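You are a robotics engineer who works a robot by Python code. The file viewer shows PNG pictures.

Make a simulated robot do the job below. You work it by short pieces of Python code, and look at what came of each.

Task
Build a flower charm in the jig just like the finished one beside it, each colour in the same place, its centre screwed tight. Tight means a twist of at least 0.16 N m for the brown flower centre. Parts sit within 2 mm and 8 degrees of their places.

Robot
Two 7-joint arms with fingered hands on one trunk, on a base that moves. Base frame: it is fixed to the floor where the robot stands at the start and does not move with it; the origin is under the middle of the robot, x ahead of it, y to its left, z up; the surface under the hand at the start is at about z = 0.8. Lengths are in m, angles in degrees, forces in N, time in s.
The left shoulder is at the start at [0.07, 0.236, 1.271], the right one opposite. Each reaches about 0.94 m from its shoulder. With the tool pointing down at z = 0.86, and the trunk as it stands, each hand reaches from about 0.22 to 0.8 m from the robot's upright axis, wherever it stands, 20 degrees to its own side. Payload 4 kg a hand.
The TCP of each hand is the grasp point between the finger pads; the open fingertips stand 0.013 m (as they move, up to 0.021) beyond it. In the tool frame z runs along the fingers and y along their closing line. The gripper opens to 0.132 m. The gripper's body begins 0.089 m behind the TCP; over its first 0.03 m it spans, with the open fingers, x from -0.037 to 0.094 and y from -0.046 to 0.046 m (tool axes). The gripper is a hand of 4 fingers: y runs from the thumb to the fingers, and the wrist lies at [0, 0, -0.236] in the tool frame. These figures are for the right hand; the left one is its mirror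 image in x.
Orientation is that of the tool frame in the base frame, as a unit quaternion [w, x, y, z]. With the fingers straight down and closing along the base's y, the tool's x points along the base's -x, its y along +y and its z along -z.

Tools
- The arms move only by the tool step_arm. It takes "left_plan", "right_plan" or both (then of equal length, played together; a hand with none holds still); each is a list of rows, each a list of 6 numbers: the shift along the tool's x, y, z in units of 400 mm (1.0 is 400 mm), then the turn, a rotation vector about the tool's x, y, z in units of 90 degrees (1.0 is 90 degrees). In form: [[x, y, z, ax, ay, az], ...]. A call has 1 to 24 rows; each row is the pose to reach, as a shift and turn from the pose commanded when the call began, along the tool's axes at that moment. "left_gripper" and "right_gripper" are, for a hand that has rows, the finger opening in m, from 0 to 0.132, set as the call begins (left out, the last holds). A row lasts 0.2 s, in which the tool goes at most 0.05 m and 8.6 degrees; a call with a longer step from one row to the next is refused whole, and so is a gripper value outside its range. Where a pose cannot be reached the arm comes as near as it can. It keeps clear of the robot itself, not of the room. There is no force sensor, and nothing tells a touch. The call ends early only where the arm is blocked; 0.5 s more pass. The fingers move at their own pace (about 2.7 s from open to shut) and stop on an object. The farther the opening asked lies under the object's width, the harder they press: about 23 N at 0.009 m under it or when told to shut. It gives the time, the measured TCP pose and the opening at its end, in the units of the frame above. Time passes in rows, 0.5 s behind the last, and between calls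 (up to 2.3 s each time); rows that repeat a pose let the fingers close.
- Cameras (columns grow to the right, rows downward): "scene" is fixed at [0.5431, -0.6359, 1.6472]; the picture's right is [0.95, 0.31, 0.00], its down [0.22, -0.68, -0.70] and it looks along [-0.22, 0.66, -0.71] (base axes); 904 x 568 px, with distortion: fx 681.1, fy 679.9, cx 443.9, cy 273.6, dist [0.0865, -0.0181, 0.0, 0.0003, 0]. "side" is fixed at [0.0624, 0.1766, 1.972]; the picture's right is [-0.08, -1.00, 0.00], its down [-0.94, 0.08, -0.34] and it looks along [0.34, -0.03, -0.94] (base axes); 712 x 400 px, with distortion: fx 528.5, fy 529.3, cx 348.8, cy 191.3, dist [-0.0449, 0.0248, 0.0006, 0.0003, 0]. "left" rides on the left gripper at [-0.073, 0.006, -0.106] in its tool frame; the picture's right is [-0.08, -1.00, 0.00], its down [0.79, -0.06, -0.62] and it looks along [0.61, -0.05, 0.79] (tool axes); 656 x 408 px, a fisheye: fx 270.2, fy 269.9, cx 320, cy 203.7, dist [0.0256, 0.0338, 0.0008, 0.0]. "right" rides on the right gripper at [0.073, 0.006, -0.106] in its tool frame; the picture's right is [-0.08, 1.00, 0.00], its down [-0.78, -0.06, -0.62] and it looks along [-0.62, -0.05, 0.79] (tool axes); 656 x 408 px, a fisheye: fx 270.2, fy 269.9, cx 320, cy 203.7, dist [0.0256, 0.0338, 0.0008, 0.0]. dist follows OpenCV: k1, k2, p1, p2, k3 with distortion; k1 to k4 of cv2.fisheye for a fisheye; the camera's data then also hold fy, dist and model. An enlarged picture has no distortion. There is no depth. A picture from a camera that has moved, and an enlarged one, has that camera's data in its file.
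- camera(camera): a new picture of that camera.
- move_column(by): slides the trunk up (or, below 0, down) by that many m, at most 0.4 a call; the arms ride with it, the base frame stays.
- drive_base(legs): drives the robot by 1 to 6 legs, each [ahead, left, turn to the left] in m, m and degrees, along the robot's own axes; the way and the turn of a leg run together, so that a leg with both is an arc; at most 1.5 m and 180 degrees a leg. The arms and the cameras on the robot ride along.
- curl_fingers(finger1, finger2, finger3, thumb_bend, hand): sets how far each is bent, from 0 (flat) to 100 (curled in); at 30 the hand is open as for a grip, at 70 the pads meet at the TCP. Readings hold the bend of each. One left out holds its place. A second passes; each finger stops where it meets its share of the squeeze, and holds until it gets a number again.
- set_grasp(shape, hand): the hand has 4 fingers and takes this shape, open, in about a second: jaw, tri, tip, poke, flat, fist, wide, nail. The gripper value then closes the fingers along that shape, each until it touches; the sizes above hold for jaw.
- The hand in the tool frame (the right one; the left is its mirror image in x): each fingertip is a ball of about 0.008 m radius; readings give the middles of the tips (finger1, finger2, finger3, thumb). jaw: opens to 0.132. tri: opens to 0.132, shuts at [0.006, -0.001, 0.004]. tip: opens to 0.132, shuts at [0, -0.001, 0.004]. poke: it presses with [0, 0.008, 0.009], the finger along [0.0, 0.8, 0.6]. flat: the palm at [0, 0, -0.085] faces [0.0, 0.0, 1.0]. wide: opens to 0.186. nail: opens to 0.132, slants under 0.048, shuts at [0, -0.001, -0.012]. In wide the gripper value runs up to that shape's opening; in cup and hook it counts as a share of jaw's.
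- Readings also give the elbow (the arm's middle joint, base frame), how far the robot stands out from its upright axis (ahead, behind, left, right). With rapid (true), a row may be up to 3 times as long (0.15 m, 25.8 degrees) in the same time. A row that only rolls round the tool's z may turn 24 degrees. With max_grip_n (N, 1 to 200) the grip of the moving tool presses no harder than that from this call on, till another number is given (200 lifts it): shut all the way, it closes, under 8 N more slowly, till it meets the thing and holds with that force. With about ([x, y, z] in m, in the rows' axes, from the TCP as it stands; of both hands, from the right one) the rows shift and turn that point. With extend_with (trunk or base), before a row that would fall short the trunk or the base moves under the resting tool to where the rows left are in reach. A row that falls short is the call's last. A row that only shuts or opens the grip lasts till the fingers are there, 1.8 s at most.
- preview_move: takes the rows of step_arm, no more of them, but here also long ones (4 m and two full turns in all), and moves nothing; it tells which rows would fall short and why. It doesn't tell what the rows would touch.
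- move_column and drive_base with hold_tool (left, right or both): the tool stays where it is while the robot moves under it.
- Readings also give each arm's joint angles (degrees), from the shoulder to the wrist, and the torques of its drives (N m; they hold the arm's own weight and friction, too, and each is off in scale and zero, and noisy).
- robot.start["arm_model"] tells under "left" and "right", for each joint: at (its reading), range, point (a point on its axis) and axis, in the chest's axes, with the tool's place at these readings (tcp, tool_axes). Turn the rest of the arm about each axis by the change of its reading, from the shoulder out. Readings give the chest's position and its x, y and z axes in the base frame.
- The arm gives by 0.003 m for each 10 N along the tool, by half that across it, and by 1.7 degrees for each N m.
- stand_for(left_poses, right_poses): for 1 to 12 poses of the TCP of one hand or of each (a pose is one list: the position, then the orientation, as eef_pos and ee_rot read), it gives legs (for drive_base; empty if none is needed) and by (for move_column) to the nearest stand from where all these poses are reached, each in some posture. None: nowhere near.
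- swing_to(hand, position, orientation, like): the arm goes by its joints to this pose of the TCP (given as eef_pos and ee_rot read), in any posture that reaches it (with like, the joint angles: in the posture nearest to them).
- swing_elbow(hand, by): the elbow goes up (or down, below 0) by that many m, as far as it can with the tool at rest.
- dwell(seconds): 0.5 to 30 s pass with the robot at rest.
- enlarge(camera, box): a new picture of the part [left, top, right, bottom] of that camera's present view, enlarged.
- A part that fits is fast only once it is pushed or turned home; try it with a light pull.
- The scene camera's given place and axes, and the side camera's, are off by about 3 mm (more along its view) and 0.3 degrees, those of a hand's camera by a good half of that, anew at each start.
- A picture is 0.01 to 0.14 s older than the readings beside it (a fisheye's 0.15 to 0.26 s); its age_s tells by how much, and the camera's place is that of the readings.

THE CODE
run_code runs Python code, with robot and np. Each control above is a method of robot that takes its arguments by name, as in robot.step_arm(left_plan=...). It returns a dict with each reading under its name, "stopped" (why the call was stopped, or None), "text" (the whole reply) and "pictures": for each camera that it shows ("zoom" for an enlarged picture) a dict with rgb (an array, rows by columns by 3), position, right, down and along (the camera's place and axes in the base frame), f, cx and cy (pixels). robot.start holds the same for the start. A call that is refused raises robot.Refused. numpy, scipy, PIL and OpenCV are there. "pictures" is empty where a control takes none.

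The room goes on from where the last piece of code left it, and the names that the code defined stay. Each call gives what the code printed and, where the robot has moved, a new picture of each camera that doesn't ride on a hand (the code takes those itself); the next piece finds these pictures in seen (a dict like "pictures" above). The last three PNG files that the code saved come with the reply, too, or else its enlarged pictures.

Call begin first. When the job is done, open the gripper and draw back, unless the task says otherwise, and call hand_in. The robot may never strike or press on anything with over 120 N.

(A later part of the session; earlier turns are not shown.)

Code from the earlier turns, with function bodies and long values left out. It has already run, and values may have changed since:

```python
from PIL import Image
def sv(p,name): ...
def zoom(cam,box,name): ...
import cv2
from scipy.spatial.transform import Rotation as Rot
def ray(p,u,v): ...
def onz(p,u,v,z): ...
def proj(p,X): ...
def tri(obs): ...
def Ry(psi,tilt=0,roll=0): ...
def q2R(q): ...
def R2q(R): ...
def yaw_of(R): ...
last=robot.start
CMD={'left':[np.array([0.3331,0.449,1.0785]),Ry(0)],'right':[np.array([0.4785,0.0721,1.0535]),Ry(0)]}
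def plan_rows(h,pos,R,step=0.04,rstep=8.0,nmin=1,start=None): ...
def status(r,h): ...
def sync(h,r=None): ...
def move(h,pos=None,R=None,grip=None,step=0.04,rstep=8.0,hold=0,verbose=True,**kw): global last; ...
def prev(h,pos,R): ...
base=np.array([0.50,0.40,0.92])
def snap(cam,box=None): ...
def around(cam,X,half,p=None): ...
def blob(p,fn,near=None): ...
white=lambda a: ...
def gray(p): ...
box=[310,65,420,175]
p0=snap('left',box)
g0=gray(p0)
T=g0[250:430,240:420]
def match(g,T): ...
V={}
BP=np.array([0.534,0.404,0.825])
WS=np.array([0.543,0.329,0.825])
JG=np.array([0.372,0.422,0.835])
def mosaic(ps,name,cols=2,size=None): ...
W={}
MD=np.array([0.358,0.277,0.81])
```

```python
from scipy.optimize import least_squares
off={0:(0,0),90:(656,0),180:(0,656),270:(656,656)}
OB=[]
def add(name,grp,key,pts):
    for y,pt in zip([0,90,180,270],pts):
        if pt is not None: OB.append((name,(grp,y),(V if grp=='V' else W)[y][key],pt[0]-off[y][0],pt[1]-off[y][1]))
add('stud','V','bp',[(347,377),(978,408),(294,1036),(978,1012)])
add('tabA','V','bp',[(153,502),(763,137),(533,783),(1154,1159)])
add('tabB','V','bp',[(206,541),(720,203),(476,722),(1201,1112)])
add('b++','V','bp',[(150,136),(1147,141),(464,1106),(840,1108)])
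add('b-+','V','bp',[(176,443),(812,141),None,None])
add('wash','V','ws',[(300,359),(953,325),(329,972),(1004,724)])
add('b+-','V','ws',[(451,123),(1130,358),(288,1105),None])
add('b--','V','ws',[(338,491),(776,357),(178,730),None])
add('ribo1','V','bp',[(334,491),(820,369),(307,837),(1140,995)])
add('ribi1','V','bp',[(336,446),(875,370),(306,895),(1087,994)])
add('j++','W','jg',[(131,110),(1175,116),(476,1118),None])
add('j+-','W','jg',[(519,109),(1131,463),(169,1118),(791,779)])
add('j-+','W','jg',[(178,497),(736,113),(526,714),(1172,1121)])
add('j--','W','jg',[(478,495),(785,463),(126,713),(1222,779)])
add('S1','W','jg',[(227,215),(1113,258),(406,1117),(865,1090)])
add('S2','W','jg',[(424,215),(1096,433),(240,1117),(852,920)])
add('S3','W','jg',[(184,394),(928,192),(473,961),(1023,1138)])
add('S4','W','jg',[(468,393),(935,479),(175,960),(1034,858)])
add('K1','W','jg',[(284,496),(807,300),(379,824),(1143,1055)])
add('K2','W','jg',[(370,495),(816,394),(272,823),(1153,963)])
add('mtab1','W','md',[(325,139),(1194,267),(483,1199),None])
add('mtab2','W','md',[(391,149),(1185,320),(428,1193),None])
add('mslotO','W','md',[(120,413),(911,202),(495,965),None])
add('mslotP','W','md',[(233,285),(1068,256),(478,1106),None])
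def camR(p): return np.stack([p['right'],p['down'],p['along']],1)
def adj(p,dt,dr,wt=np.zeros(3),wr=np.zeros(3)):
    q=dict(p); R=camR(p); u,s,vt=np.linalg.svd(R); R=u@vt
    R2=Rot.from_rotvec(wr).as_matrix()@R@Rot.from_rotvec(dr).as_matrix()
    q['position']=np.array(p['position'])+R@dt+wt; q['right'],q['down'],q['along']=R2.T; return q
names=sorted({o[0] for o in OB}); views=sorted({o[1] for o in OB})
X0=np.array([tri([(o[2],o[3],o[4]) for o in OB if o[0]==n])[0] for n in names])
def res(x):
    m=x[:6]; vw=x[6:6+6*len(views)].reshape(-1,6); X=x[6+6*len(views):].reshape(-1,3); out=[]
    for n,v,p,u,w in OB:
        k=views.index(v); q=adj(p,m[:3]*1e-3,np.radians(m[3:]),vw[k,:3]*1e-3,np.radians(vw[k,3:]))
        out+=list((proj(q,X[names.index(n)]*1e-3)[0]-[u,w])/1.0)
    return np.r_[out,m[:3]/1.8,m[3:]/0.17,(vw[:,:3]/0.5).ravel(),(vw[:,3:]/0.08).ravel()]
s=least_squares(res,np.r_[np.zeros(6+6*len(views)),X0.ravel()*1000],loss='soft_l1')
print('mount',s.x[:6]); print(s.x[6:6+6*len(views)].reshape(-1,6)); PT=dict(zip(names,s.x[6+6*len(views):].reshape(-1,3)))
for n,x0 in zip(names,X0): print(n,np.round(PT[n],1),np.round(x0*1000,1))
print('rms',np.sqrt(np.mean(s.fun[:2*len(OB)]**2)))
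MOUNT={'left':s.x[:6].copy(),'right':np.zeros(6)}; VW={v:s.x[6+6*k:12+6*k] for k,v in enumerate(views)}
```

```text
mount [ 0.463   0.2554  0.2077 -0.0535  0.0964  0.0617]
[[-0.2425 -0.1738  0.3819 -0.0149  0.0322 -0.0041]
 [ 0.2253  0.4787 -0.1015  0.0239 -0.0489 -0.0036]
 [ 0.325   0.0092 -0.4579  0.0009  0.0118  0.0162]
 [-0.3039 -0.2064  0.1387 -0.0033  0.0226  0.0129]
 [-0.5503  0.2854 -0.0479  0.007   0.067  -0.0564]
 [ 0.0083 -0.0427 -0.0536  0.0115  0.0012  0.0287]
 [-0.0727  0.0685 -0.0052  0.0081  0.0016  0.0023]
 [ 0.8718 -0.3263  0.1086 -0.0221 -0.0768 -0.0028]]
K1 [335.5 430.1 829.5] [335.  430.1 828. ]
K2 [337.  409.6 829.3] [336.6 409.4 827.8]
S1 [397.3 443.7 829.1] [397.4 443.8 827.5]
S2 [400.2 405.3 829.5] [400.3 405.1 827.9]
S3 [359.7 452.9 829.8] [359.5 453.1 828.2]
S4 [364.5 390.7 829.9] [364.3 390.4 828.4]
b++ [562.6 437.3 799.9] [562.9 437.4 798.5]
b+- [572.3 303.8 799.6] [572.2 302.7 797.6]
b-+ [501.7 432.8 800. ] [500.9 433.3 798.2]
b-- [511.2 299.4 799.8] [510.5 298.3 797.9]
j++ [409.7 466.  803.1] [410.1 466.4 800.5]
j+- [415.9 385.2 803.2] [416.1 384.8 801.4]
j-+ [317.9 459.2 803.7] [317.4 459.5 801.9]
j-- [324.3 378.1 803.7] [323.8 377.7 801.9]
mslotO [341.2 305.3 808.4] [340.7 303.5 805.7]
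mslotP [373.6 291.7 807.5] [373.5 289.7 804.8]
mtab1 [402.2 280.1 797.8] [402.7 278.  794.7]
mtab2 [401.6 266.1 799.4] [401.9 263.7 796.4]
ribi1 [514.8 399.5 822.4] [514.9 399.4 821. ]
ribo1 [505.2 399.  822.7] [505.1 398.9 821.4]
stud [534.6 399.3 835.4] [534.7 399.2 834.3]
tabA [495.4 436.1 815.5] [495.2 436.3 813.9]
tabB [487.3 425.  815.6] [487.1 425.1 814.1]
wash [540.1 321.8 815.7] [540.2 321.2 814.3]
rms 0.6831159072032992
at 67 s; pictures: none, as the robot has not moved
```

```python
from scipy.ndimage import map_coordinates, gaussian_filter
def cal(p,h='left',vw=None):
    m=MOUNT[h]; vw=np.zeros(6) if vw is None else vw
    return adj(p,m[:3]*1e-3,np.radians(m[3:]),vw[:3]*1e-3,np.radians(vw[3:]))
def arc(c,r,z,a0=0,a1=360,n=60):
    a=np.radians(np.linspace(a0,a1,n,endpoint=(a1-a0)!=360))
    return np.c_[c[0]+r*np.cos(a),c[1]+r*np.sin(a),np.full(n,z),-np.sin(a),np.cos(a),np.zeros(n)]
def seg(a,b,n=6,m=0.15):
    a=np.array(a,float);b=np.array(b,float);t=np.linspace(m,1-m,n)[:,None]
    return np.c_[a+(b-a)*t,np.tile((b-a)/np.linalg.norm(b-a),(n,1))]
def xf(E,R,t): return np.c_[E[:,:3]@R.T+t,E[:,3:]@R.T]
def Rz(a): return Rot.from_euler('z',a,degrees=True).as_matrix()
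def rect(x0,x1,hw,z,nl=6,ns=2):
    return np.r_[seg((x0,hw,z),(x1,hw,z),nl),seg((x0,-hw,z),(x1,-hw,z),nl),seg((x0,-hw,z),(x0,hw,z),ns,0.35),seg((x1,-hw,z),(x1,hw,z),ns,0.35)]
def prep(p,sig=1.0):
    if '_g' not in p: p['_g']=gaussian_filter(np.sqrt(p['rgb'].astype(np.float32)+4)*16,(sig,sig,0))
    return p['_g']
def edge_find(p,E,w,thr=1.5):
    g=prep(p); uv=proj(p,E[:,:3]*1e-3); t=proj(p,(E[:,:3]+0.05*E[:,3:])*1e-3)-uv
    t/=np.linalg.norm(t,axis=1)[:,None]; nn=np.c_[-t[:,1],t[:,0]]
    s=np.arange(-w-1,w+1.01,0.5); prof=0
    for k in (-1.5,0,1.5):
        P=uv[:,None,:]+s[None,:,None]*nn[:,None,:]+k*t[:,None,:]
        prof=prof+np.stack([map_coordinates(g[...,c],[P[...,1],P[...,0]],order=1,mode='nearest') for c in range(3)],-1)/3
    G=np.linalg.norm(prof[:,2:]-prof[:,:-2],axis=2); ss=s[1:-1]
    i=np.argmax(G*np.exp(-0.5*(ss/(1.0*w))**2),1); ar=np.arange(len(i)); ic=np.clip(i,1,len(ss)-2)
    a,b,c=G[ar,ic-1],G[ar,ic],G[ar,ic+1]; dd=np.clip(0.5*(a-c)/np.minimum(a-2*b+c,-1e-6),-1,1)
    H,Wd=g.shape[:2]
    ok=(i==ic)&(b>thr)&(uv[:,0]>3)&(uv[:,1]>3)&(uv[:,0]<Wd-4)&(uv[:,1]<H-4)
    if p.get('mask') is not None:
        ok&=~p['mask'][np.clip(uv[:,1].astype(int),0,H-1),np.clip(uv[:,0].astype(int),0,Wd-1)]
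    return uv+nn*(ss[ic]+dd*0.5)[:,None],nn,ok
def efit(model,x0,ps,ws=(8,5,3,2),prior=None,thr=1.5,free=None):
    x0=np.array(x0,float); x=x0.copy(); free=np.arange(len(x)) if free is None else np.array(free)
    for w in ws:
        E=model(x); Es=E if isinstance(E,list) else [E]*len(ps)
        ob=[edge_find(p,e,w,thr) for p,e in zip(ps,Es)]
        def f(y):
            xx=x.copy(); xx[free]=y; E=model(xx); Es=E if isinstance(E,list) else [E]*len(ps)
            o=[(((proj(p,e[:,:3]*1e-3)-q)*nn).sum(1))[ok] for p,e,(q,nn,ok) in zip(ps,Es,ob)]
            o.append((xx-x0)/(np.array(prior) if prior is not None else 100.))
            return np.concatenate(o)
        s=least_squares(f,x[free],loss='cauchy',f_scale=max(0.5,w/4)); x[free]=s.x
    rr=s.fun[:-len(x)]
    return x,dict(n=len(rr),inl=int((abs(rr)<1).sum()),med=round(float(np.median(abs(rr))),2))
def over(p,E,gain=1.0,col=(0,255,0),im=None,gamma=0.6):
    if im is None: im=(255*np.clip(gain*(p['rgb']/255.)**gamma,0,1)).astype(np.uint8).copy()
    for u,v in proj(p,E[:,:3]*1e-3):
        if np.isfinite(u) and abs(u)<5000 and abs(v)<5000: cv2.circle(im,(int(round(u*8)),int(round(v*8))),8,col,-1,cv2.LINE_AA,3)
    return im
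# back plate: cx,cy,ztop,yaw,R,r0,r1,hw,ribh,tabL,tabhw,hubr,hubh
def bp_local(d):
    Rr,r0,r1,hw,rh,tl,tw,hr,hh=d
    E=[arc((0,0),Rr,0,18,342,70),seg((32,tw,0),(tl,tw,0),8),seg((32,-tw,0),(tl,-tw,0),8),seg((tl,-tw,0),(tl,tw,0),6),arc((0,0),hr,hh,n=20)]
    for k in range(5): E.append(xf(rect(r0,r1,hw,rh),Rz(36+72*k),0))
    return np.concatenate(E)
def bp_model(x): return xf(bp_local(x[4:]),Rz(x[3]),x[:3])
ps=[cal(V[y]['bp'],vw=VW[('V',y)]) for y in V]
x,info=efit(bp_model,[534.6,399.3,815.5,144.15,30,19.6,29.6,1.0,7,53.4,7,6,8],ps,ws=(5,4,3,2,2),thr=1.0); print(x,info); BPX=x
mosaic([over(p,bp_model(x)) for p in ps],'a.png')
ps=[cal(V[y]['ws'],vw=VW[('V',y)]) for y in V]
wm=lambda x:np.r_[arc(x[:2],x[3],x[2]),arc(x[:2],x[4],x[2],n=20)]
x,info=efit(wm,[540.1,321.8,815.7,16,3.2],ps); print(x,info); WSX=x
mosaic([over(p,np.r_[wm(x),arc(x[:2],x[3],x[2]-4)],gamma=1) for p in ps],'b.png')
```

```text
[534.5004 399.2416 815.5521 144.1705  29.9947  19.3389  29.5966   0.8077   6.9046  53.424    7.1478   5.8027   7.7447] {'n': 733, 'inl': 555, 'med': 0.49}
[540.0911 321.8957 815.7136  17.6008   3.5125] {'n': 297, 'inl': 244, 'med': 0.38}
at 67 s; pictures: a.png, b.png
```

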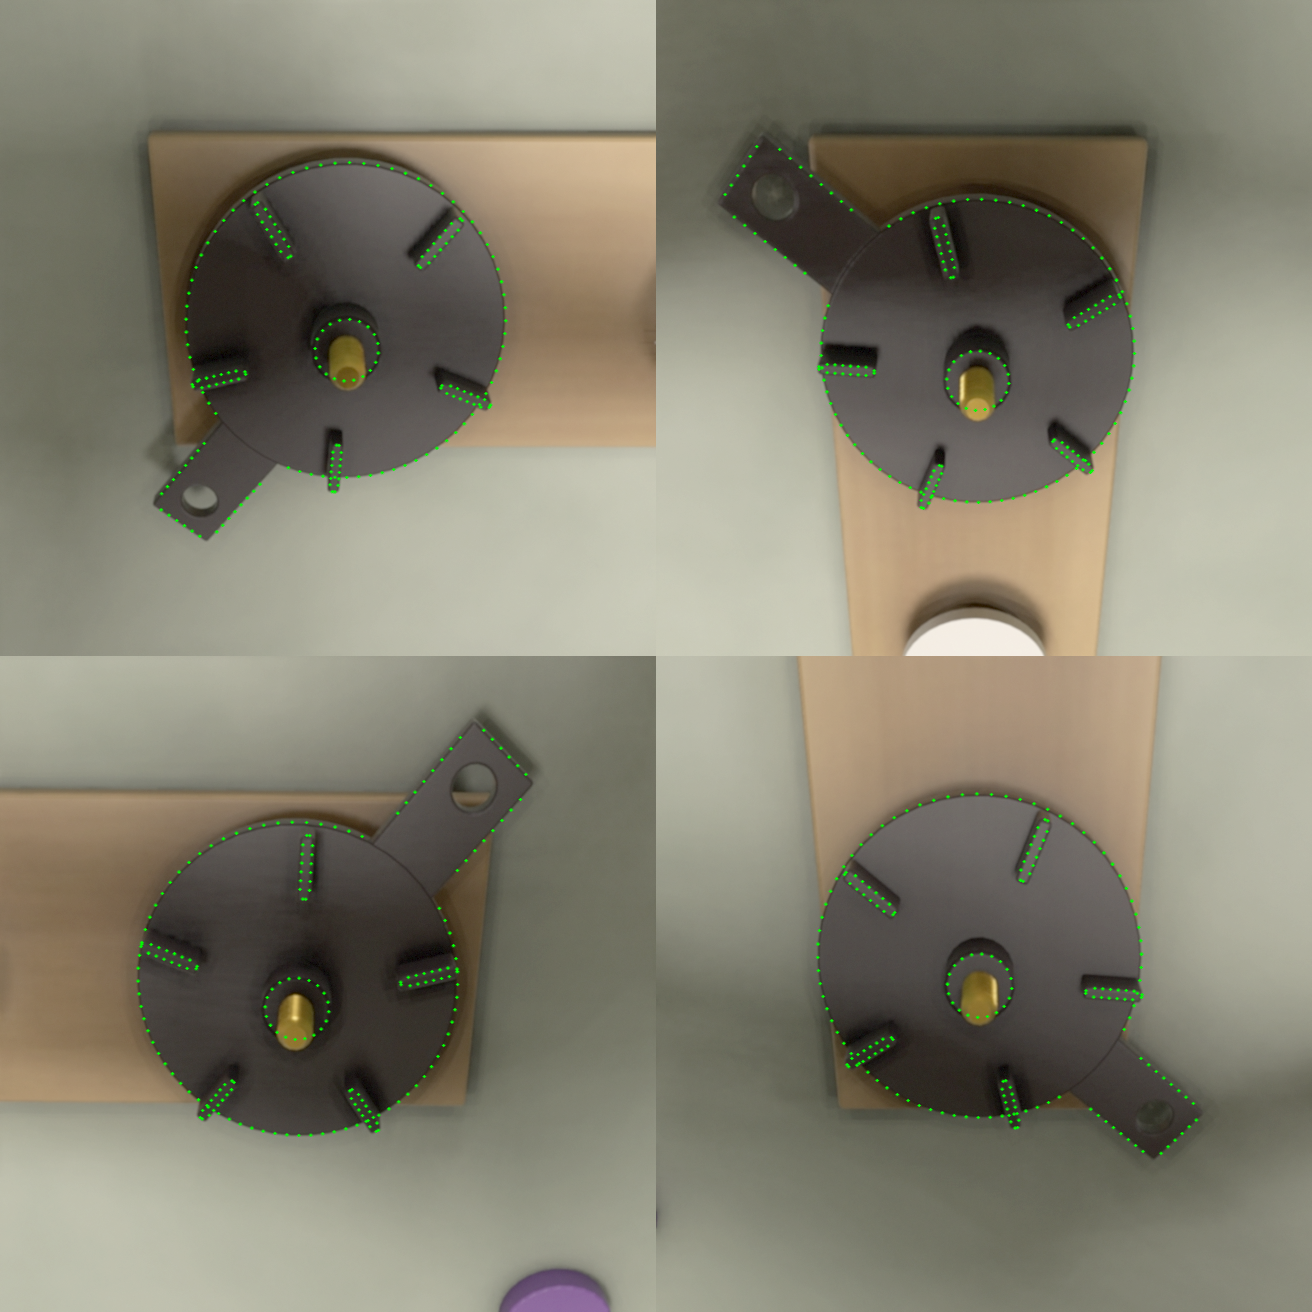

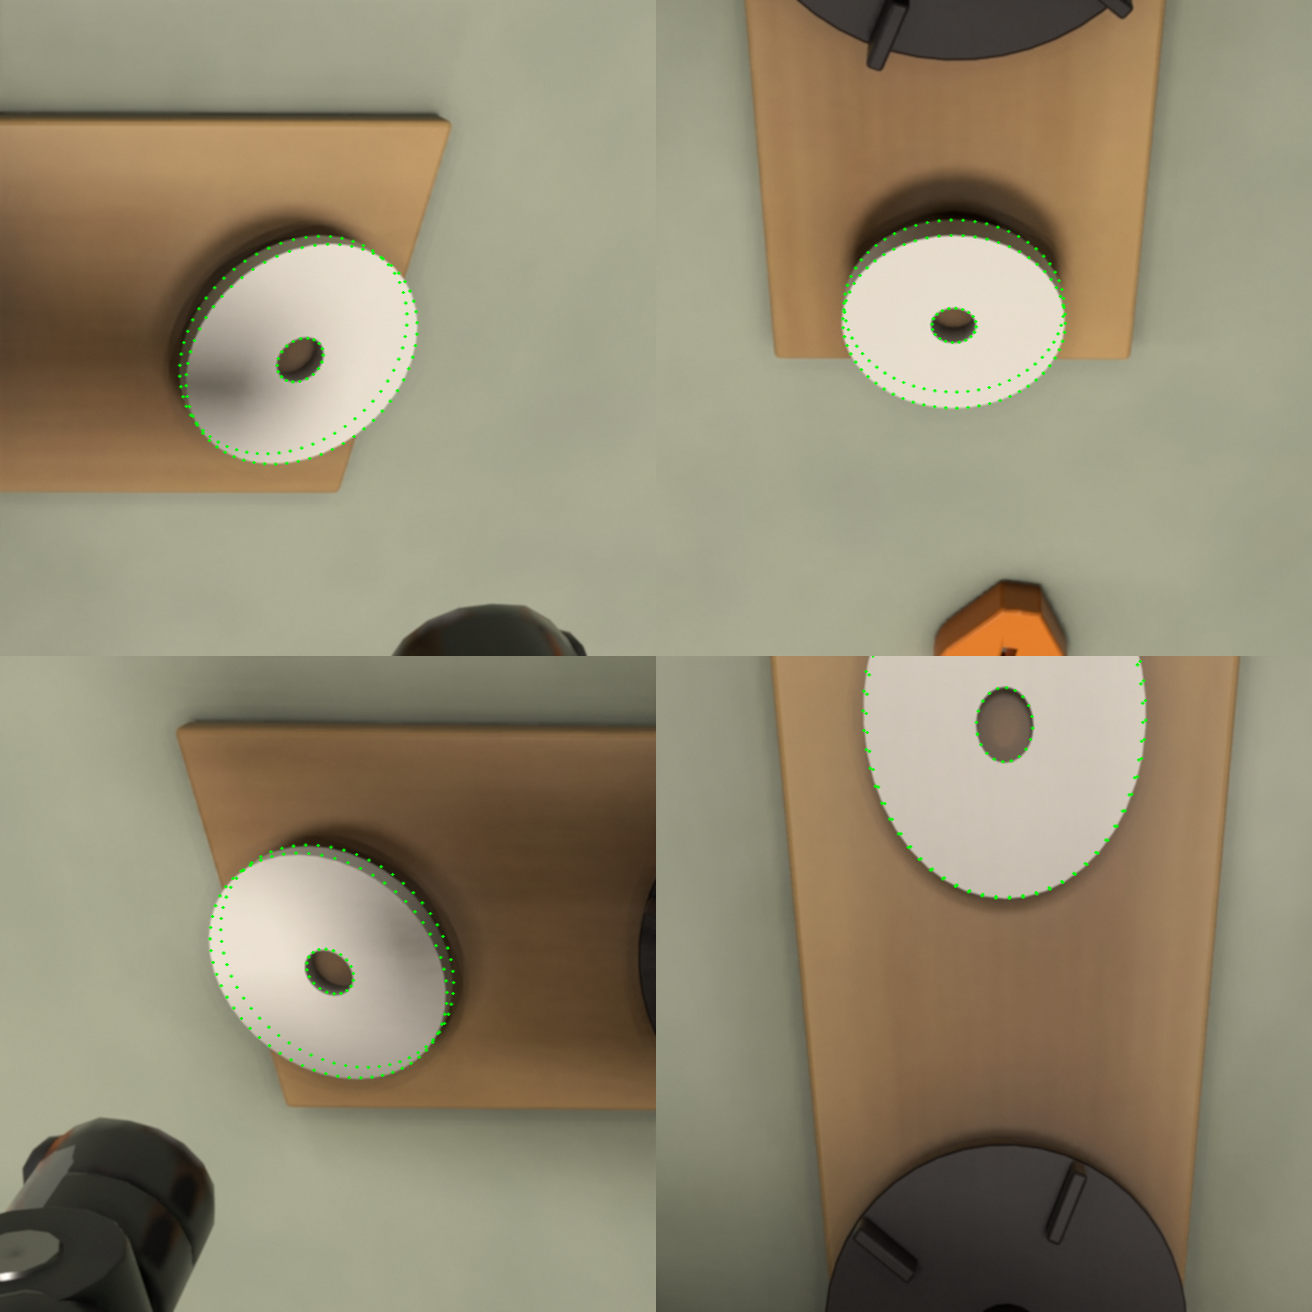

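```python
import pickle
print(prev('left',[0.556,0.225,0.90],Ry(0)))
move('left',[0.45,0.40,0.92],Ry(0),verbose=False)
PO={}
for yw in [0,90,180]:
    move('left',[0.556,0.235,0.89],Ry(yw),hold=3)
    f=snap('left'); PO[yw]=dict(full=f,z=around('left',[0.556,0.222,0.80],45,f),red=around('left',[0.448,0.165,0.80],45,f))
mosaic([PO[y]['z'] for y in PO]+[PO[90]['full']],'a.png')
```

```text
left hand would fall short: row 7 (row 7: joint 1, 2 at its end (1 is at the shoulder); short by 0.027 m and 0.0 degrees; another posture of the arm reaches the last pose; with extend_with the robot looks for a place from which the rows are in reach)
left fingertips at the last pose, as now bent (base frame): [[0.578, 0.326, 0.912], [0.555, 0.298, 0.896], [0.532, 0.326, 0.912], [0.555, 0.15, 0.898]]
left t 69.4 pos [0.5417, 0.2582, 0.8953] yaw -0.1 err mm [-14.3  23.2   5.3] deg [ 0.   0.  -0.1] gap 0.1299 stop None q [-66.0, 146.7, 40.2, 99.6, -51.6, 13.9, -117.8]
left t 72.4 pos [0.5377, 0.2564, 0.8965] yaw 90.0 err mm [-18.3  21.4   6.5] deg [-0.3  0.   0. ] gap 0.1299 stop None q [-66.5, 145.6, 41.7, 100.6, -52.6, 12.9, -27.6]
left t 75.5 pos [0.5372, 0.2559, 0.8962] yaw -179.9 err mm [-18.8  20.9   6.2] deg [-0.3  0.1  0.1] gap 0.1299 stop None q [-66.0, 145.9, 41.2, 100.7, -52.3, 13.5, 62.5]
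at 76 s; pictures: scene, side, a.png
```

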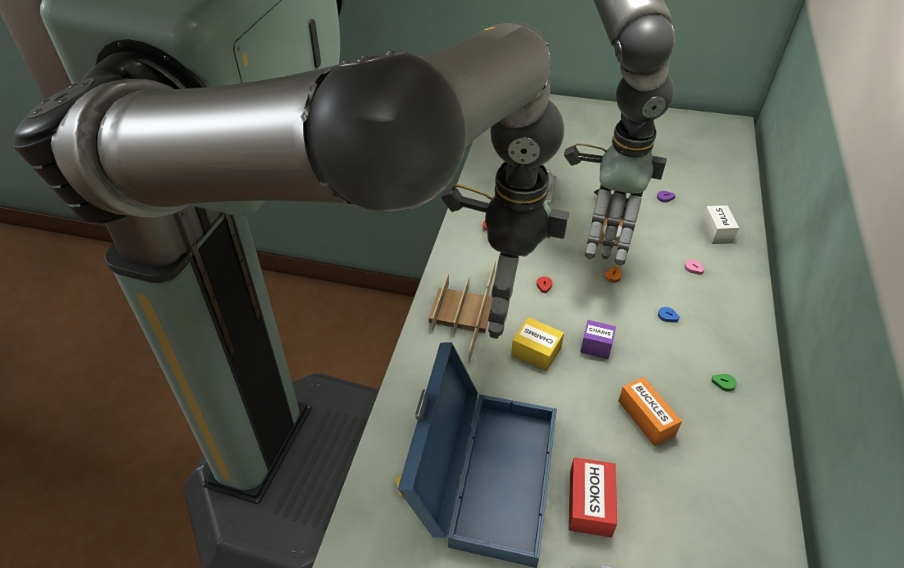

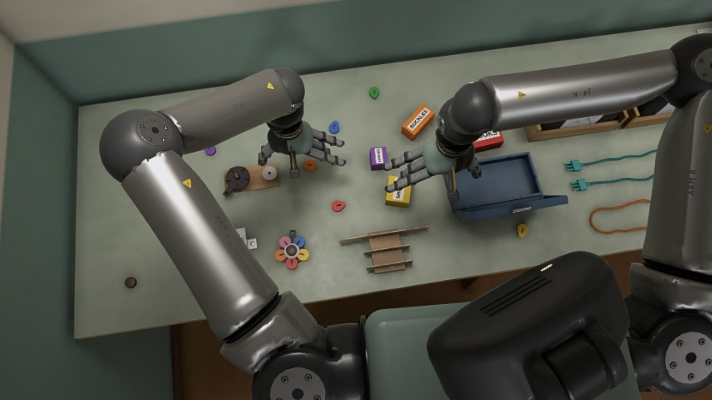

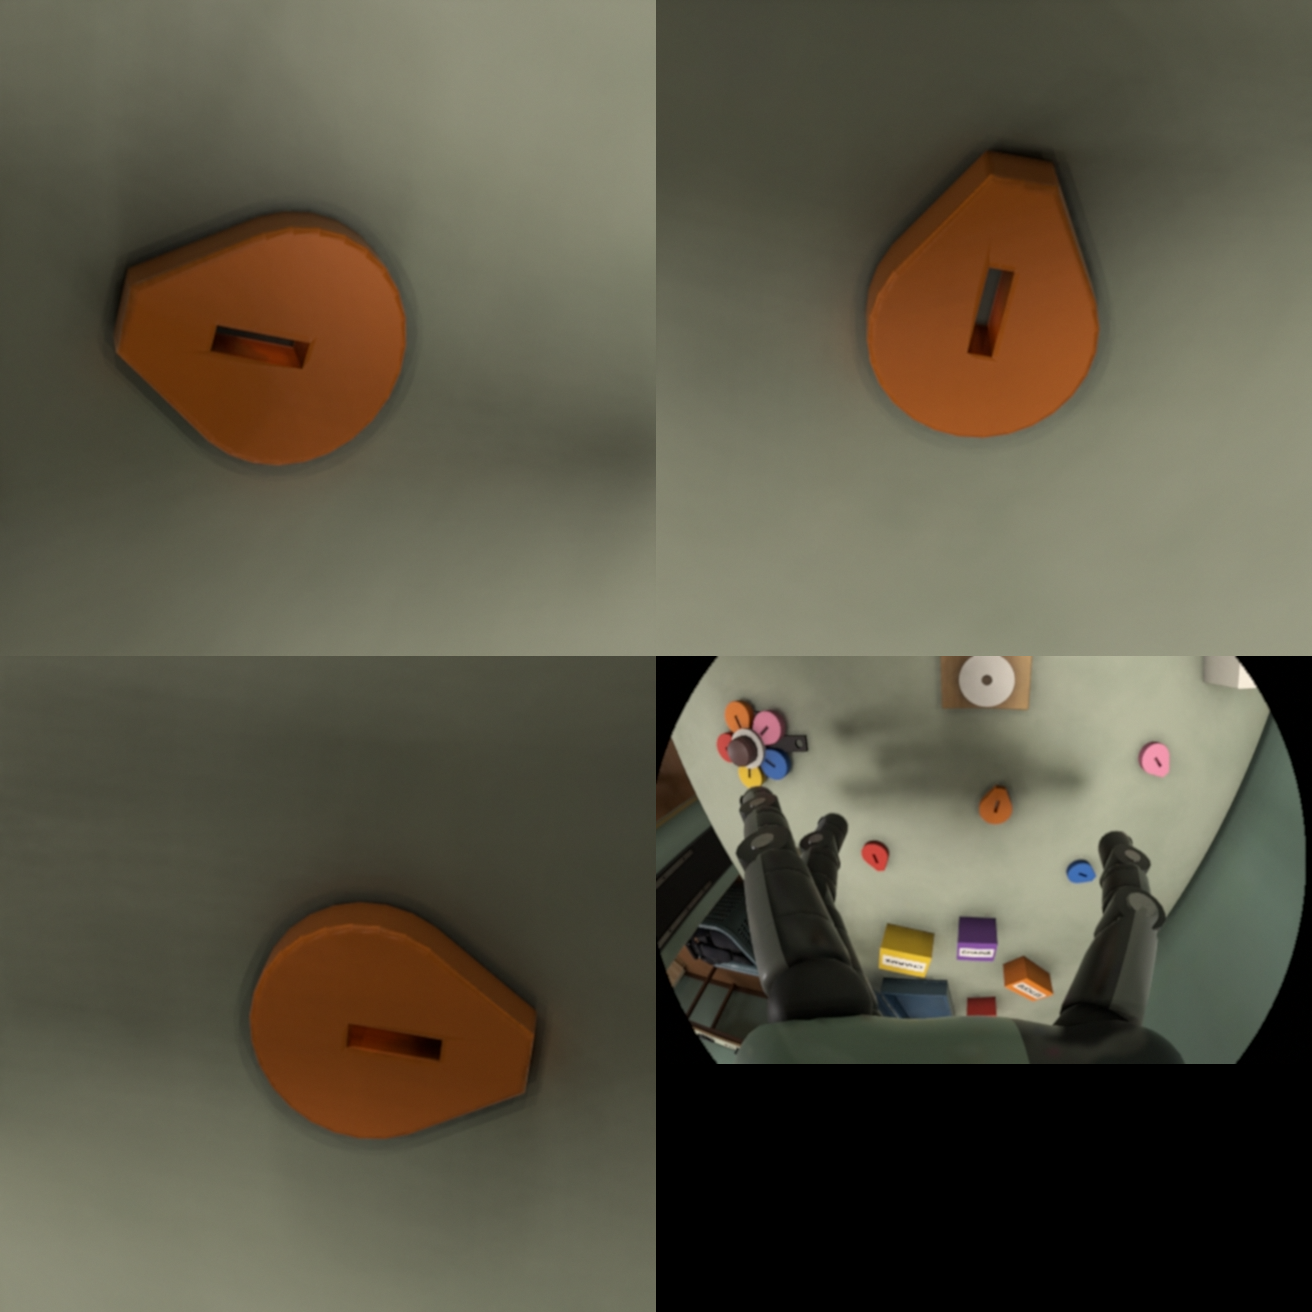

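```python
print(last['text'][:400])
def pet_outline(d,z=0):
    Rr,cx,tx,tw=d[:4]   # local: origin slot middle, +x outward (round end); circle centre cx, tip at -tx, half width tw
    P=np.array([-tx-cx,tw]); L=np.linalg.norm(P); a=np.degrees(np.arctan2(P[1],P[0])-np.arccos(Rr/L))
    T=np.array([cx+Rr*np.cos(np.radians(a)),Rr*np.sin(np.radians(a))])
    return np.r_[arc((cx,0),Rr,z,-a,a,40),seg((T[0],T[1],z),(-tx,tw,z),10,0.08),seg((T[0],-T[1],z),(-tx,-tw,z),10,0.08),seg((-tx,-tw,z),(-tx,tw,z),6)]
def pet_local(d): return np.r_[pet_outline(d),rect(-d[4],d[4],d[5],0,10,3)]
ps=[cal(PO[y]['z']) for y in PO]
print(tri([(ps[0],261,347),(ps[1],991-656,312),(ps[2],394,1042-656)]),tri([(ps[0],121,321),(ps[1],1020-656,182),(ps[2],528,1062-656)]))
c=tri([(ps[0],261,347),(ps[1],991-656,312),(ps[2],394,1042-656)])[0]*1000; t=tri([(ps[0],121,321),(ps[1],1020-656,182),(ps[2],528,1062-656)])[0]*1000
def pm(x):
    E=pet_local(x[4:10]); return [xf(E,Rz(x[3]),x[:3]+np.r_[o,0]) for o in ([0,0],x[10:12],x[12:14])]
x,info=efit(pm,np.r_[c,np.degrees(np.arctan2(*(c-t)[1::-1])),14,2.5,16,4,5.5,1.5,0,0,0,0],ps,ws=(12,8,5,3,2),thr=1.0,prior=[10]*10+[0.3]*4); print(x,info); PETX=x
mosaic([over(p,np.r_[e,e[:66]-[0,0,8,0,0,0]]) for p,e in zip(ps,pm(x))],'a.png')
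AM=robot.start['arm_model']
def fk(h,q,chest=None):
    m=AM[h]; R=np.eye(3); t=np.zeros(3); pts=[]
    for i in range(7):
        a=np.array(m['axis'][i]); a=a/np.linalg.norm(a); p=np.array(m['point'][i])
        pts.append(R@p+t)
        Ri=Rot.from_rotvec(a*np.radians(q[i]-m['at'][i])).as_matrix()
        t=R@(p-Ri@p)+t; R=R@Ri
    c=np.array(last['chest position']) if chest is None else np.array(chest); A=np.array(last['chest axes']).T
    return A@(R@np.array(m['tcp'])+t)+c,A@R@np.array(m['tool_axes']).T,np.array(pts)@A.T+c
def ik(h,pos,R,q0,chest=None,w=0.002):
    rg=np.array(AM[h]['range'])
    def f(q):
        p,Rr,_=fk(h,q,chest); return np.r_[(p-pos)*1000,Rot.from_matrix(Rr@R.T).as_rotvec(degrees=True)*3,w*(q-q0)]
    s=least_squares(f,np.clip(q0,rg[:,0]+1,rg[:,1]-1),bounds=(rg[:,0],rg[:,1])); return s.x,np.linalg.norm(s.fun[:6])
print(fk('left',last['left_joint angles'])[0],last['left_eef_pos'])
rs=np.random.RandomState(0); rg=np.array(AM['left']['range'])
for tgt in [(0.372,0.422,0.85)]:
    for k in range(25):
        q,e=ik('left',np.array(tgt),Ry(180),rs.uniform(rg[:,0],rg[:,1]))
        if e<1: print(tgt,np.round(q),np.round(fk('left',q)[2][3],2))
```

```text
time_s: 75.5
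left_eef_pos: [0.5372, 0.2559, 0.8962]
left_ee_rot: [0.003, 1.0, 0.001, -0.001]
left_finger_gap: 0.1299
left_shape: nail
left_bend: [2.0, 31.0, 2.0, 31.0]
left_fingertips: [[-0.0226, 0.1005, -0.0114], [-0.0003, 0.074, 0.0049], [0.0231, 0.1005, -0.0109], [0.0007, -0.0744, 0.0023]]
left_joint angles: [-66.0, 145.9, 41.2, 100.7, -52.3, 13.5, 62.5]
left_joint torques: [18.99, 2.26, 8.87, 
(array([0.5578, 0.2287, 0.806 ]), [0.96, 0.05, 0.98]) (array([0.5592, 0.245 , 0.8057]), [0.56, 0.35, 0.76])
[557.7156 227.7208 805.2844 -96.0679  13.728    3.4407  16.5481   3.8896   5.6486   1.4514  -0.0752   0.6065   0.051    1.7625] {'n': 276, 'inl': 227, 'med': 0.41}
[0.5352 0.2539 0.9006] [0.5372, 0.2559, 0.8962]
(0.372, 0.422, 0.85) [  84.   81. -105.  118.  -72.  -10.   35.] [0.15 0.57 1.26]
(0.372, 0.422, 0.85) [105.  -8. 129. 120.  50.  -3.  75.] [0.41 0.21 1.34]
(0.372, 0.422, 0.85) [-52. 108.  21. 119. -56.  -5.  39.] [0.18 0.56 1.32]
(0.372, 0.422, 0.85) [ 36.  79. -50. 117. -81. -14.  33.] [0.14 0.57 1.21]
(0.372, 0.422, 0.85) [ 78. -20.  98. 116.  84. -15.  84.] [0.4  0.14 1.2 ]
(0.372, 0.422, 0.85) [ 91. -17. 112. 118.  70. -10.  81.] [0.41 0.16 1.26]
(0.372, 0.422, 0.85) [-45. 121.   5. 120. -41.  -1.  44.] [0.22 0.53 1.38]
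(0.372, 0.422, 0.85) [114.  -0. 139. 121.  37.  -0.  71.] [0.4  0.25 1.39]
(0.372, 0.422, 0.85) [ 78. -20.  98. 116.  84. -15.  84.] [0.4  0.14 1.2 ]
at 76 s; pictures: a.png
```

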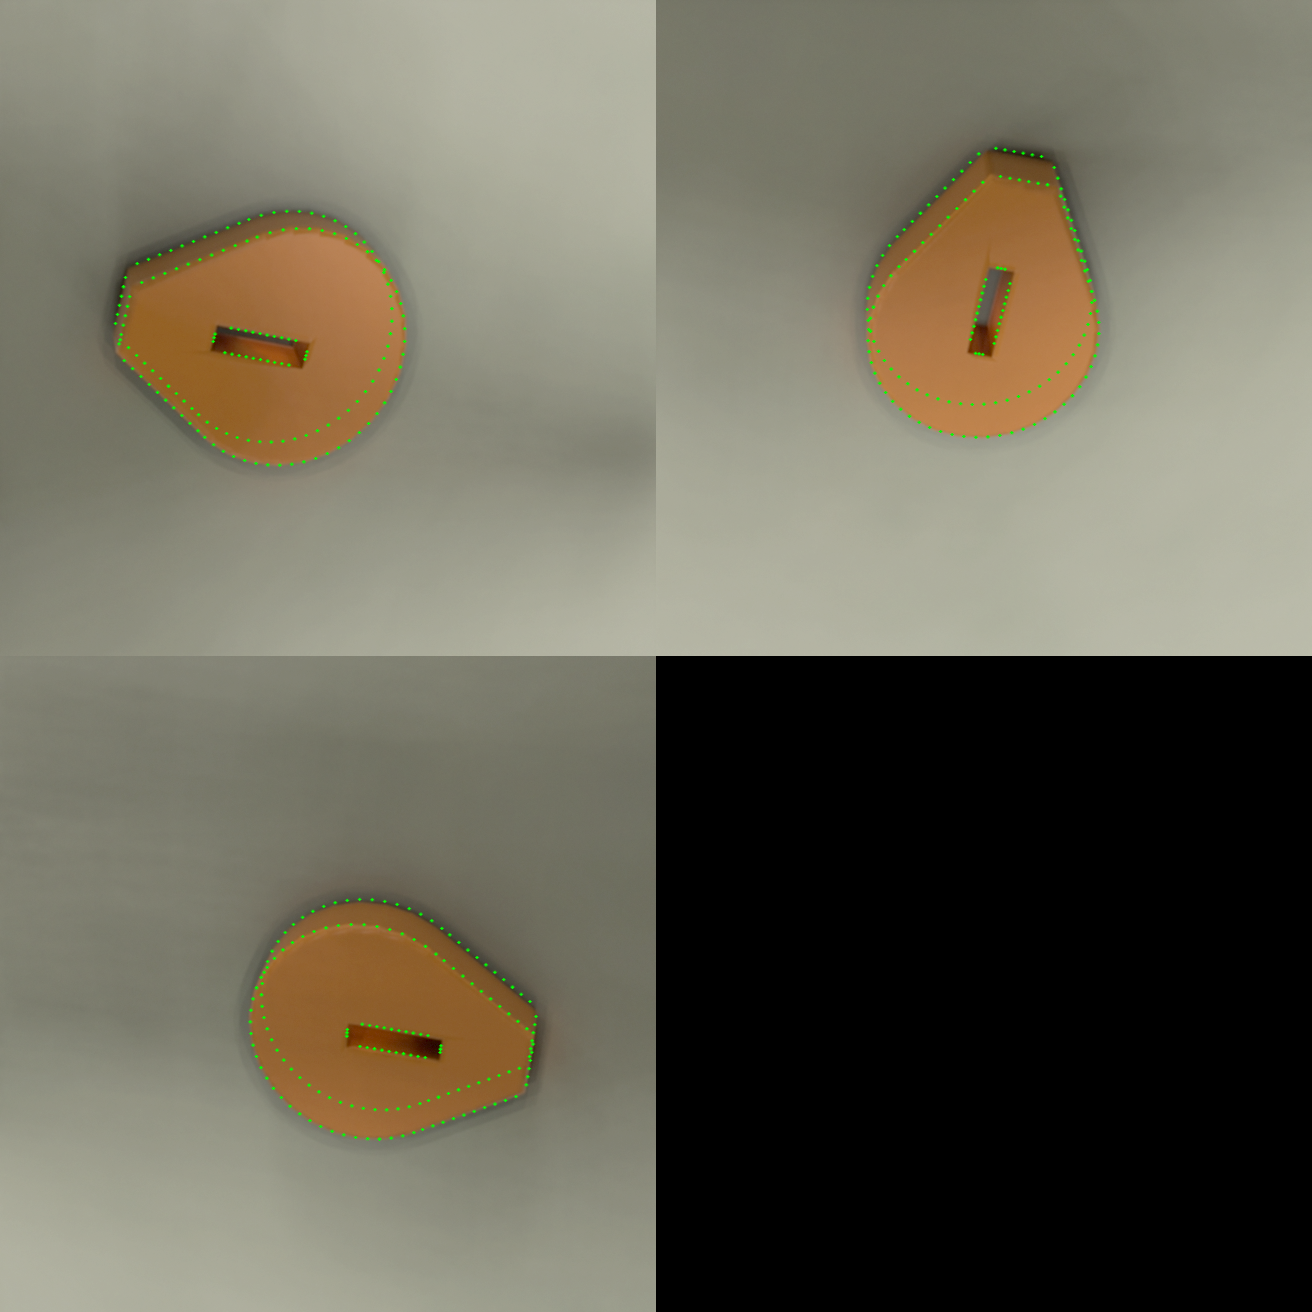

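```python
print(last['text'][-500:])
sync('left')
print(prev('left',[0.47,0.38,0.98],Ry(180)))
move('left',[0.47,0.38,0.98],Ry(180))
q,e=ik('left',np.array([0.47,0.38,0.98]),Ry(180),np.array([110,45,-120,110,-60,10,45.]),w=0.05); print(q,e,fk('left',q)[2][3])
r=robot.swing_to(hand='left',position=[0.47,0.38,0.98],orientation=R2q(Ry(180)),like=[float(v) for v in q]); last=r
CMD['left']=[np.array([0.47,0.38,0.98]),Ry(180)]; status(r,'left')
for t in [(0.372,0.422,0.83),(0.686,0.29,0.8),(0.656,0.165,0.8),(0.448,0.165,0.8),(0.308,0.64,0.8)]:
    print(t,prev('left',t,Ry(180)).split('\n')[0])
```

```text
58, 0.0044]]
right_joint angles: [114.4, 16.2, -109.3, 115.5, -69.1, 15.9, 98.3]
right_joint torques: [14.78, 1.17, 13.07, -4.52, -0.02, -0.09, 0.23]
right_elbow: [0.3852, -0.3031, 1.4028]
left joints allow a turn about the tool's z of: [230.0, -110.0]
trunk travel left (down, up): [-0.75, 0.19]
robot x, y, heading: [-0.0016, 0.0023, 0.2]
stands out: [0.591, 0.288, 0.498, 0.372]
chest position: [0.0047, 0.0015, 1.2712]
chest axes: [[1.0, 0.0, -0.0038], [0.0, 1.0, -0.0008], [0.0038, 0.0008, 1.0]]
every row is in reach
left fingertips at the last pose, as now bent (base frame): [[0.449, 0.279, 0.991], [0.472, 0.307, 0.975], [0.495, 0.279, 0.991], [0.472, 0.455, 0.977]]
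left t 77.0 pos [0.4708, 0.3799, 0.982] yaw 179.9 err mm [ 0.8 -0.1  2. ] deg [-0.1 -0.5 -0.1] gap 0.1299 stop None q [-43.5, 124.6, 31.2, 113.3, -63.8, 15.1, 48.4]
[ 120.1977   62.7345 -125.5784  110.1932  -77.6825    9.6967   44.2933] 0.017646967308031756 [0.2362 0.5324 1.3473]
left t 83.6 pos [0.4698, 0.3802, 0.9804] yaw 179.9 err mm [-0.2  0.2  0.4] deg [-0.2 -0.1 -0.1] gap 0.1299 stop None q [122.9, 62.6, -128.2, 111.5, -76.7, 10.3, 45.1]
(0.372, 0.422, 0.83) every row is in reach
(0.686, 0.29, 0.8) every row is in reach
(0.656, 0.165, 0.8) every row is in reach
(0.448, 0.165, 0.8) every row is in reach
(0.308, 0.64, 0.8) every row is in reach
at 84 s; pictures: scene, side
```

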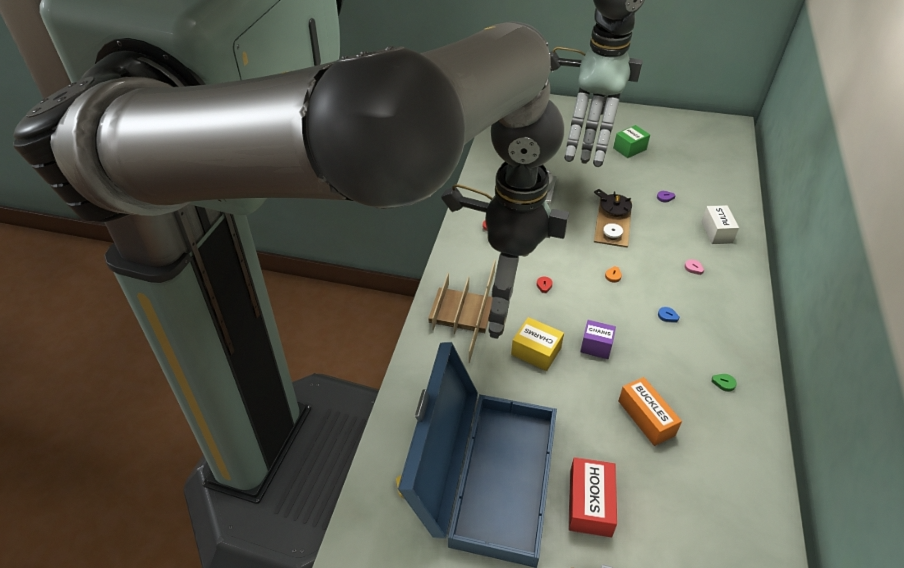

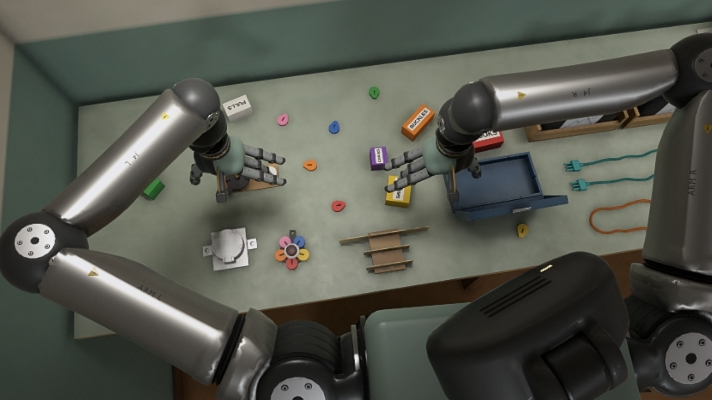

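```python
_move=move
def move(h,pos=None,R=None,check=True,**kw):
    pos=CMD[h][0].copy() if pos is None else np.array(pos,float)
    R=CMD[h][1].copy() if R is None else R
    if check and (np.linalg.norm(pos-CMD[h][0])>0.015 or Rot.from_matrix(R@CMD[h][1].T).magnitude()>0.05):
        t=prev(h,pos,R)
        if 'every row is in reach' not in t: raise RuntimeError(t)
    return _move(h,pos,R,**kw)
move('left',[0.47,0.38,0.95],Ry(90),grip=0.028,hold=3)
move('right',[0.47,0.10,1.0],Ry(90))
move('right',[0.47,0.26,0.95],Ry(90,-45),hold=3)
f=snap('right'); a=around('right',[0.47,0.38,0.97],(110,68),f); print(last['left_fingertips'],last['left_bend'],last['left_finger_gap'])
r=robot.set_grasp(shape='tip',hand='left'); r=move('left',grip=0.028,hold=12); print(last['left_fingertips'],last['left_bend'])
b=around('right',[0.47,0.38,0.97],(110,68),f); FA,FB=a,b
mosaic([f,a,b],'a.png')
```

```text
left t 86.6 pos [0.4695, 0.3808, 0.9497] yaw 90.2 err mm [-0.5  0.8 -0.3] deg [-0.2 -0.   0.2] gap 0.0303 stop None q [121.2, 61.5, -132.1, 111.1, -71.7, 8.3, -44.4]
right t 89.5 pos [0.4705, 0.0982, 0.9987] yaw 90.2 err mm [ 0.5 -1.8 -1.3] deg [-0.2 -0.1  0.2] gap 0.1321 stop None q [119.8, -8.1, -118.0, 91.5, -56.9, 28.5, 10.4]
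right t 91.3 pos [0.4714, 0.2576, 0.9502] yaw 90.1 err mm [ 1.4 -2.4  0.2] deg [-0.1  0.1  0.1] gap 0.1321 stop None q [94.6, 2.3, -114.4, 91.3, -20.6, 3.8, 2.0]
[[-0.0225, 0.0998, -0.0103], [0.0001, 0.0223, -0.0111], [0.0234, 0.1004, -0.0099], [-0.0001, -0.0243, -0.0128]] [2.0, 66.0, 2.0, 50.0] 0.0303
left t 97.0 pos [0.4697, 0.3808, 0.9496] yaw 90.2 err mm [-0.3  0.8 -0.4] deg [-0.2 -0.   0.2] gap 0.0275 stop None q [120.9, 61.5, -132.1, 111.1, -71.5, 8.1, -44.2]
[[-0.023, 0.1022, -0.0116], [-0.0005, 0.0216, 0.0059], [0.0227, 0.1021, -0.0121], [0.0009, -0.0244, 0.0039]] [1.0, 62.0, 1.0, 61.0]
at 97 s; pictures: scene, side, a.png
```

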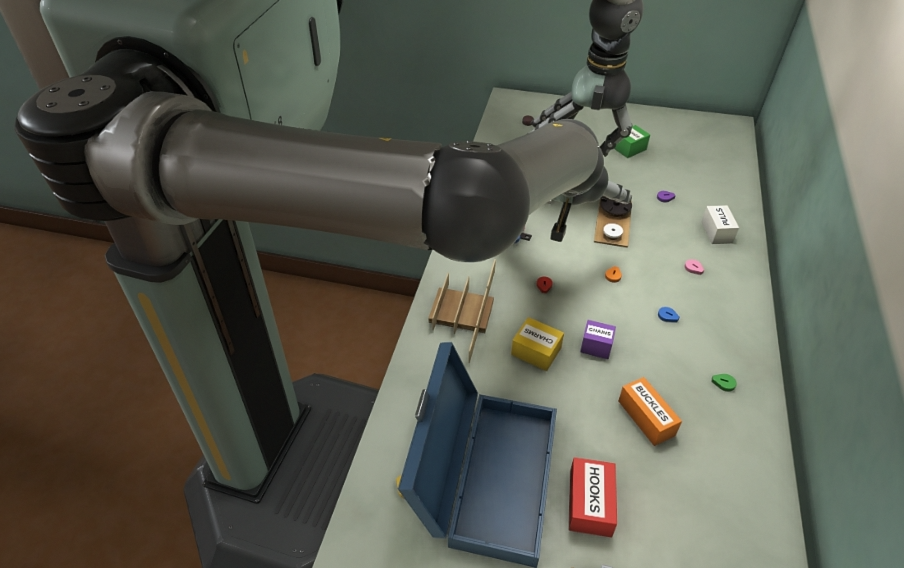

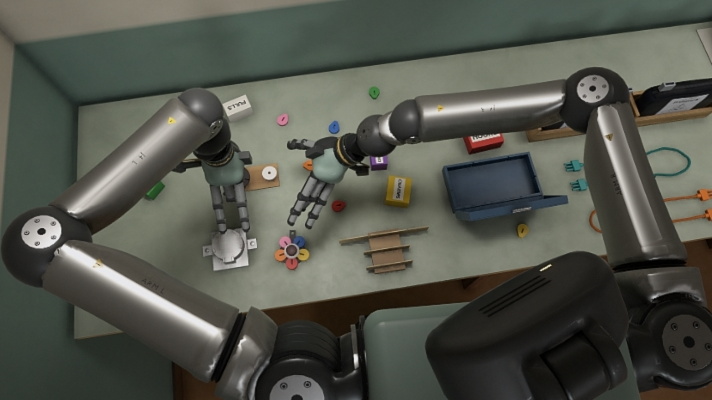

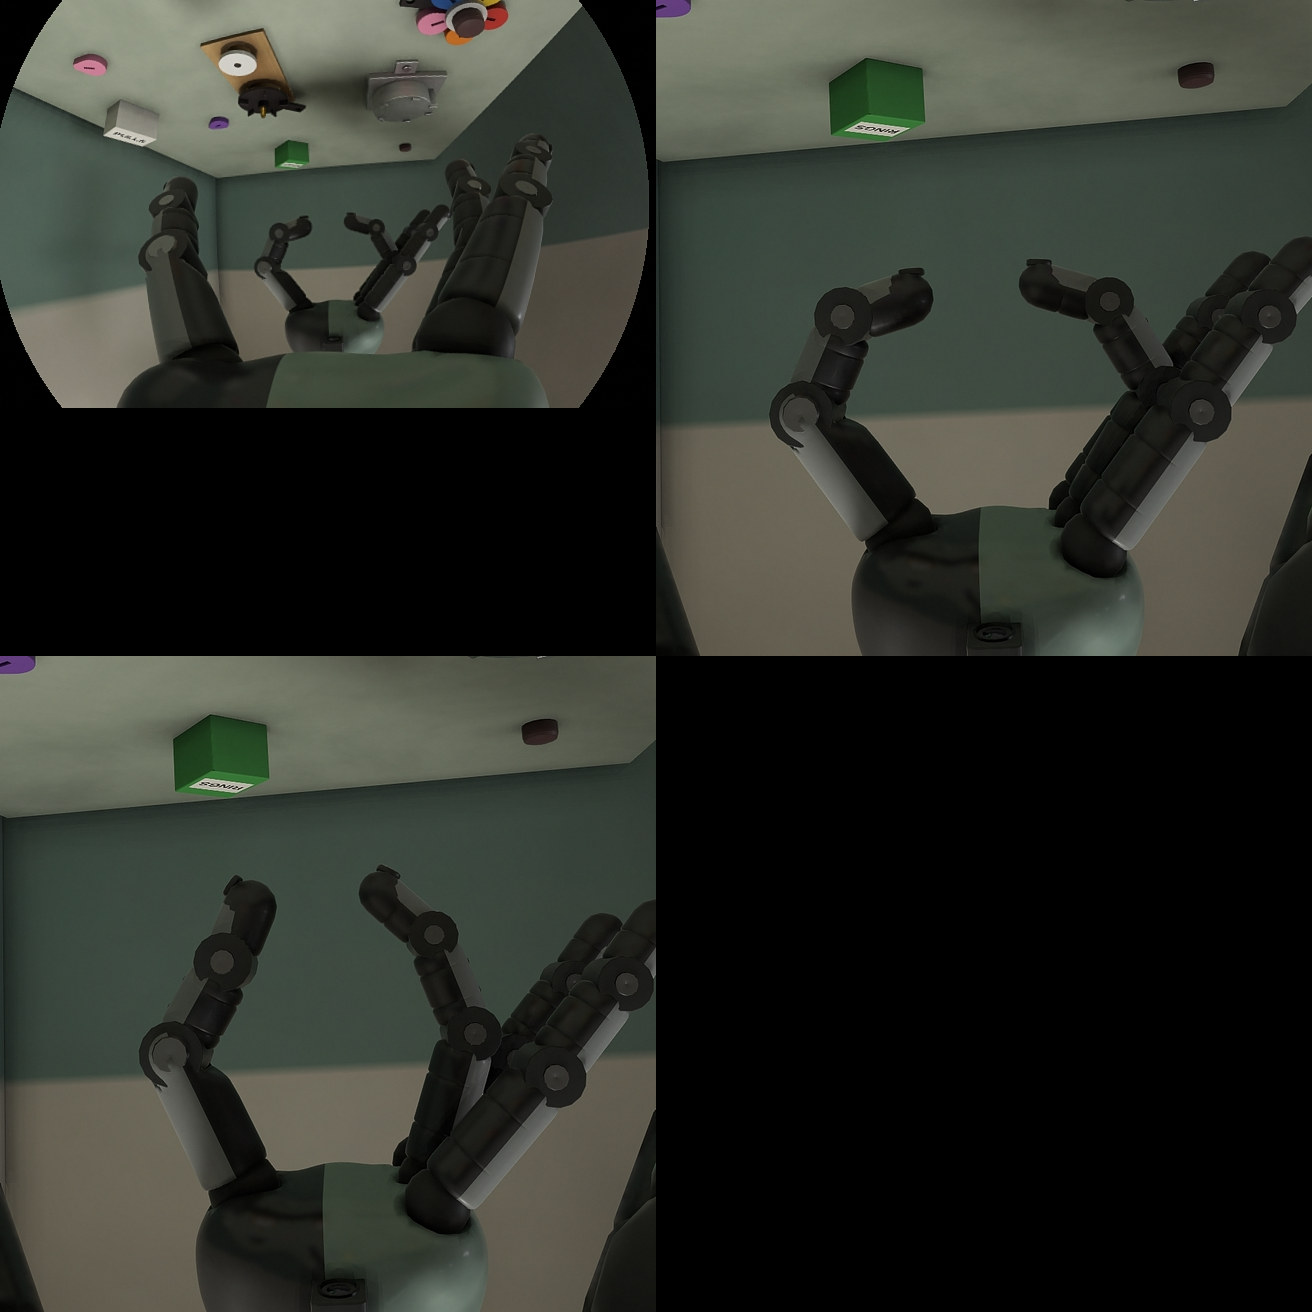

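```python
def rectify(p,o,ex,ey,xr,yr,s=10,gamma=0.6,grid=5,lab=True):
    xs=np.arange(xr[0],xr[1],1/s); ys=np.arange(yr[1],yr[0],-1/s)
    X,Y=np.meshgrid(xs,ys); P=np.array(o)+(X[...,None]*np.array(ex)+Y[...,None]*np.array(ey))*1e-3
    uv=proj(p,P.reshape(-1,3)).reshape(*X.shape,2).astype(np.float32)
    im=cv2.remap((255*(p['rgb']/255.)**gamma).astype(np.uint8),uv[...,0],uv[...,1],cv2.INTER_CUBIC)
    if grid:
        g=im.copy()
        for x in range(int(np.ceil(xr[0]/grid))*grid,int(xr[1])+1,grid):
            u=int(round((x-xr[0])*s)); cv2.line(g,(u,0),(u,im.shape[0]),(255,255,0) if x==0 else (255,255,255),1)
            if lab and x%(2*grid)==0: cv2.putText(im,str(x),(u+2,12),0,0.4,(255,255,0),1); cv2.putText(g,str(x),(u+2,12),0,0.4,(255,255,0),1)
        for y in range(int(np.ceil(yr[0]/grid))*grid,int(yr[1])+1,grid):
            v=int(round((yr[1]-y)*s)); cv2.line(g,(0,v),(im.shape[1],v),(255,255,0) if y==0 else (255,255,255),1)
            if lab and y%(2*grid)==0: cv2.putText(im,str(y),(2,v-2),0,0.4,(255,255,0),1); cv2.putText(g,str(y),(2,v-2),0,0.4,(255,255,0),1)
        im=cv2.addWeighted(im,0.7,g,0.3,0)
    return im
tcp=np.array(last['left_eef_pos'])
b=around('right',tcp+[0,0,0.005],(65,65),f)
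robot.set_grasp(shape='nail',hand='left'); r=move('left',grip=0.027,hold=14); print(last['left_fingertips'],last['left_bend'])
a=around('right',tcp+[0,0,0.005],(65,65),f)
mosaic([rectify(p,tcp,[1,0,0],[0,0,1],(-55,55),(-20,35),s=11,gamma=0.5) for p in (a,b)],'a.png',cols=1)
```

```text
left t 103.3 pos [0.4697, 0.3808, 0.9496] yaw 90.2 err mm [-0.3  0.8 -0.4] deg [-0.2 -0.   0.2] gap 0.0274 stop None q [120.9, 61.5, -132.1, 111.1, -71.5, 8.1, -44.2]
[[-0.023, 0.103, -0.0131], [0.0004, 0.0201, -0.0107], [0.0236, 0.1031, -0.0136], [0.0011, -0.0244, -0.012]] [1.0, 67.0, 1.0, 50.0]
at 103 s; pictures: scene, side, a.png
```

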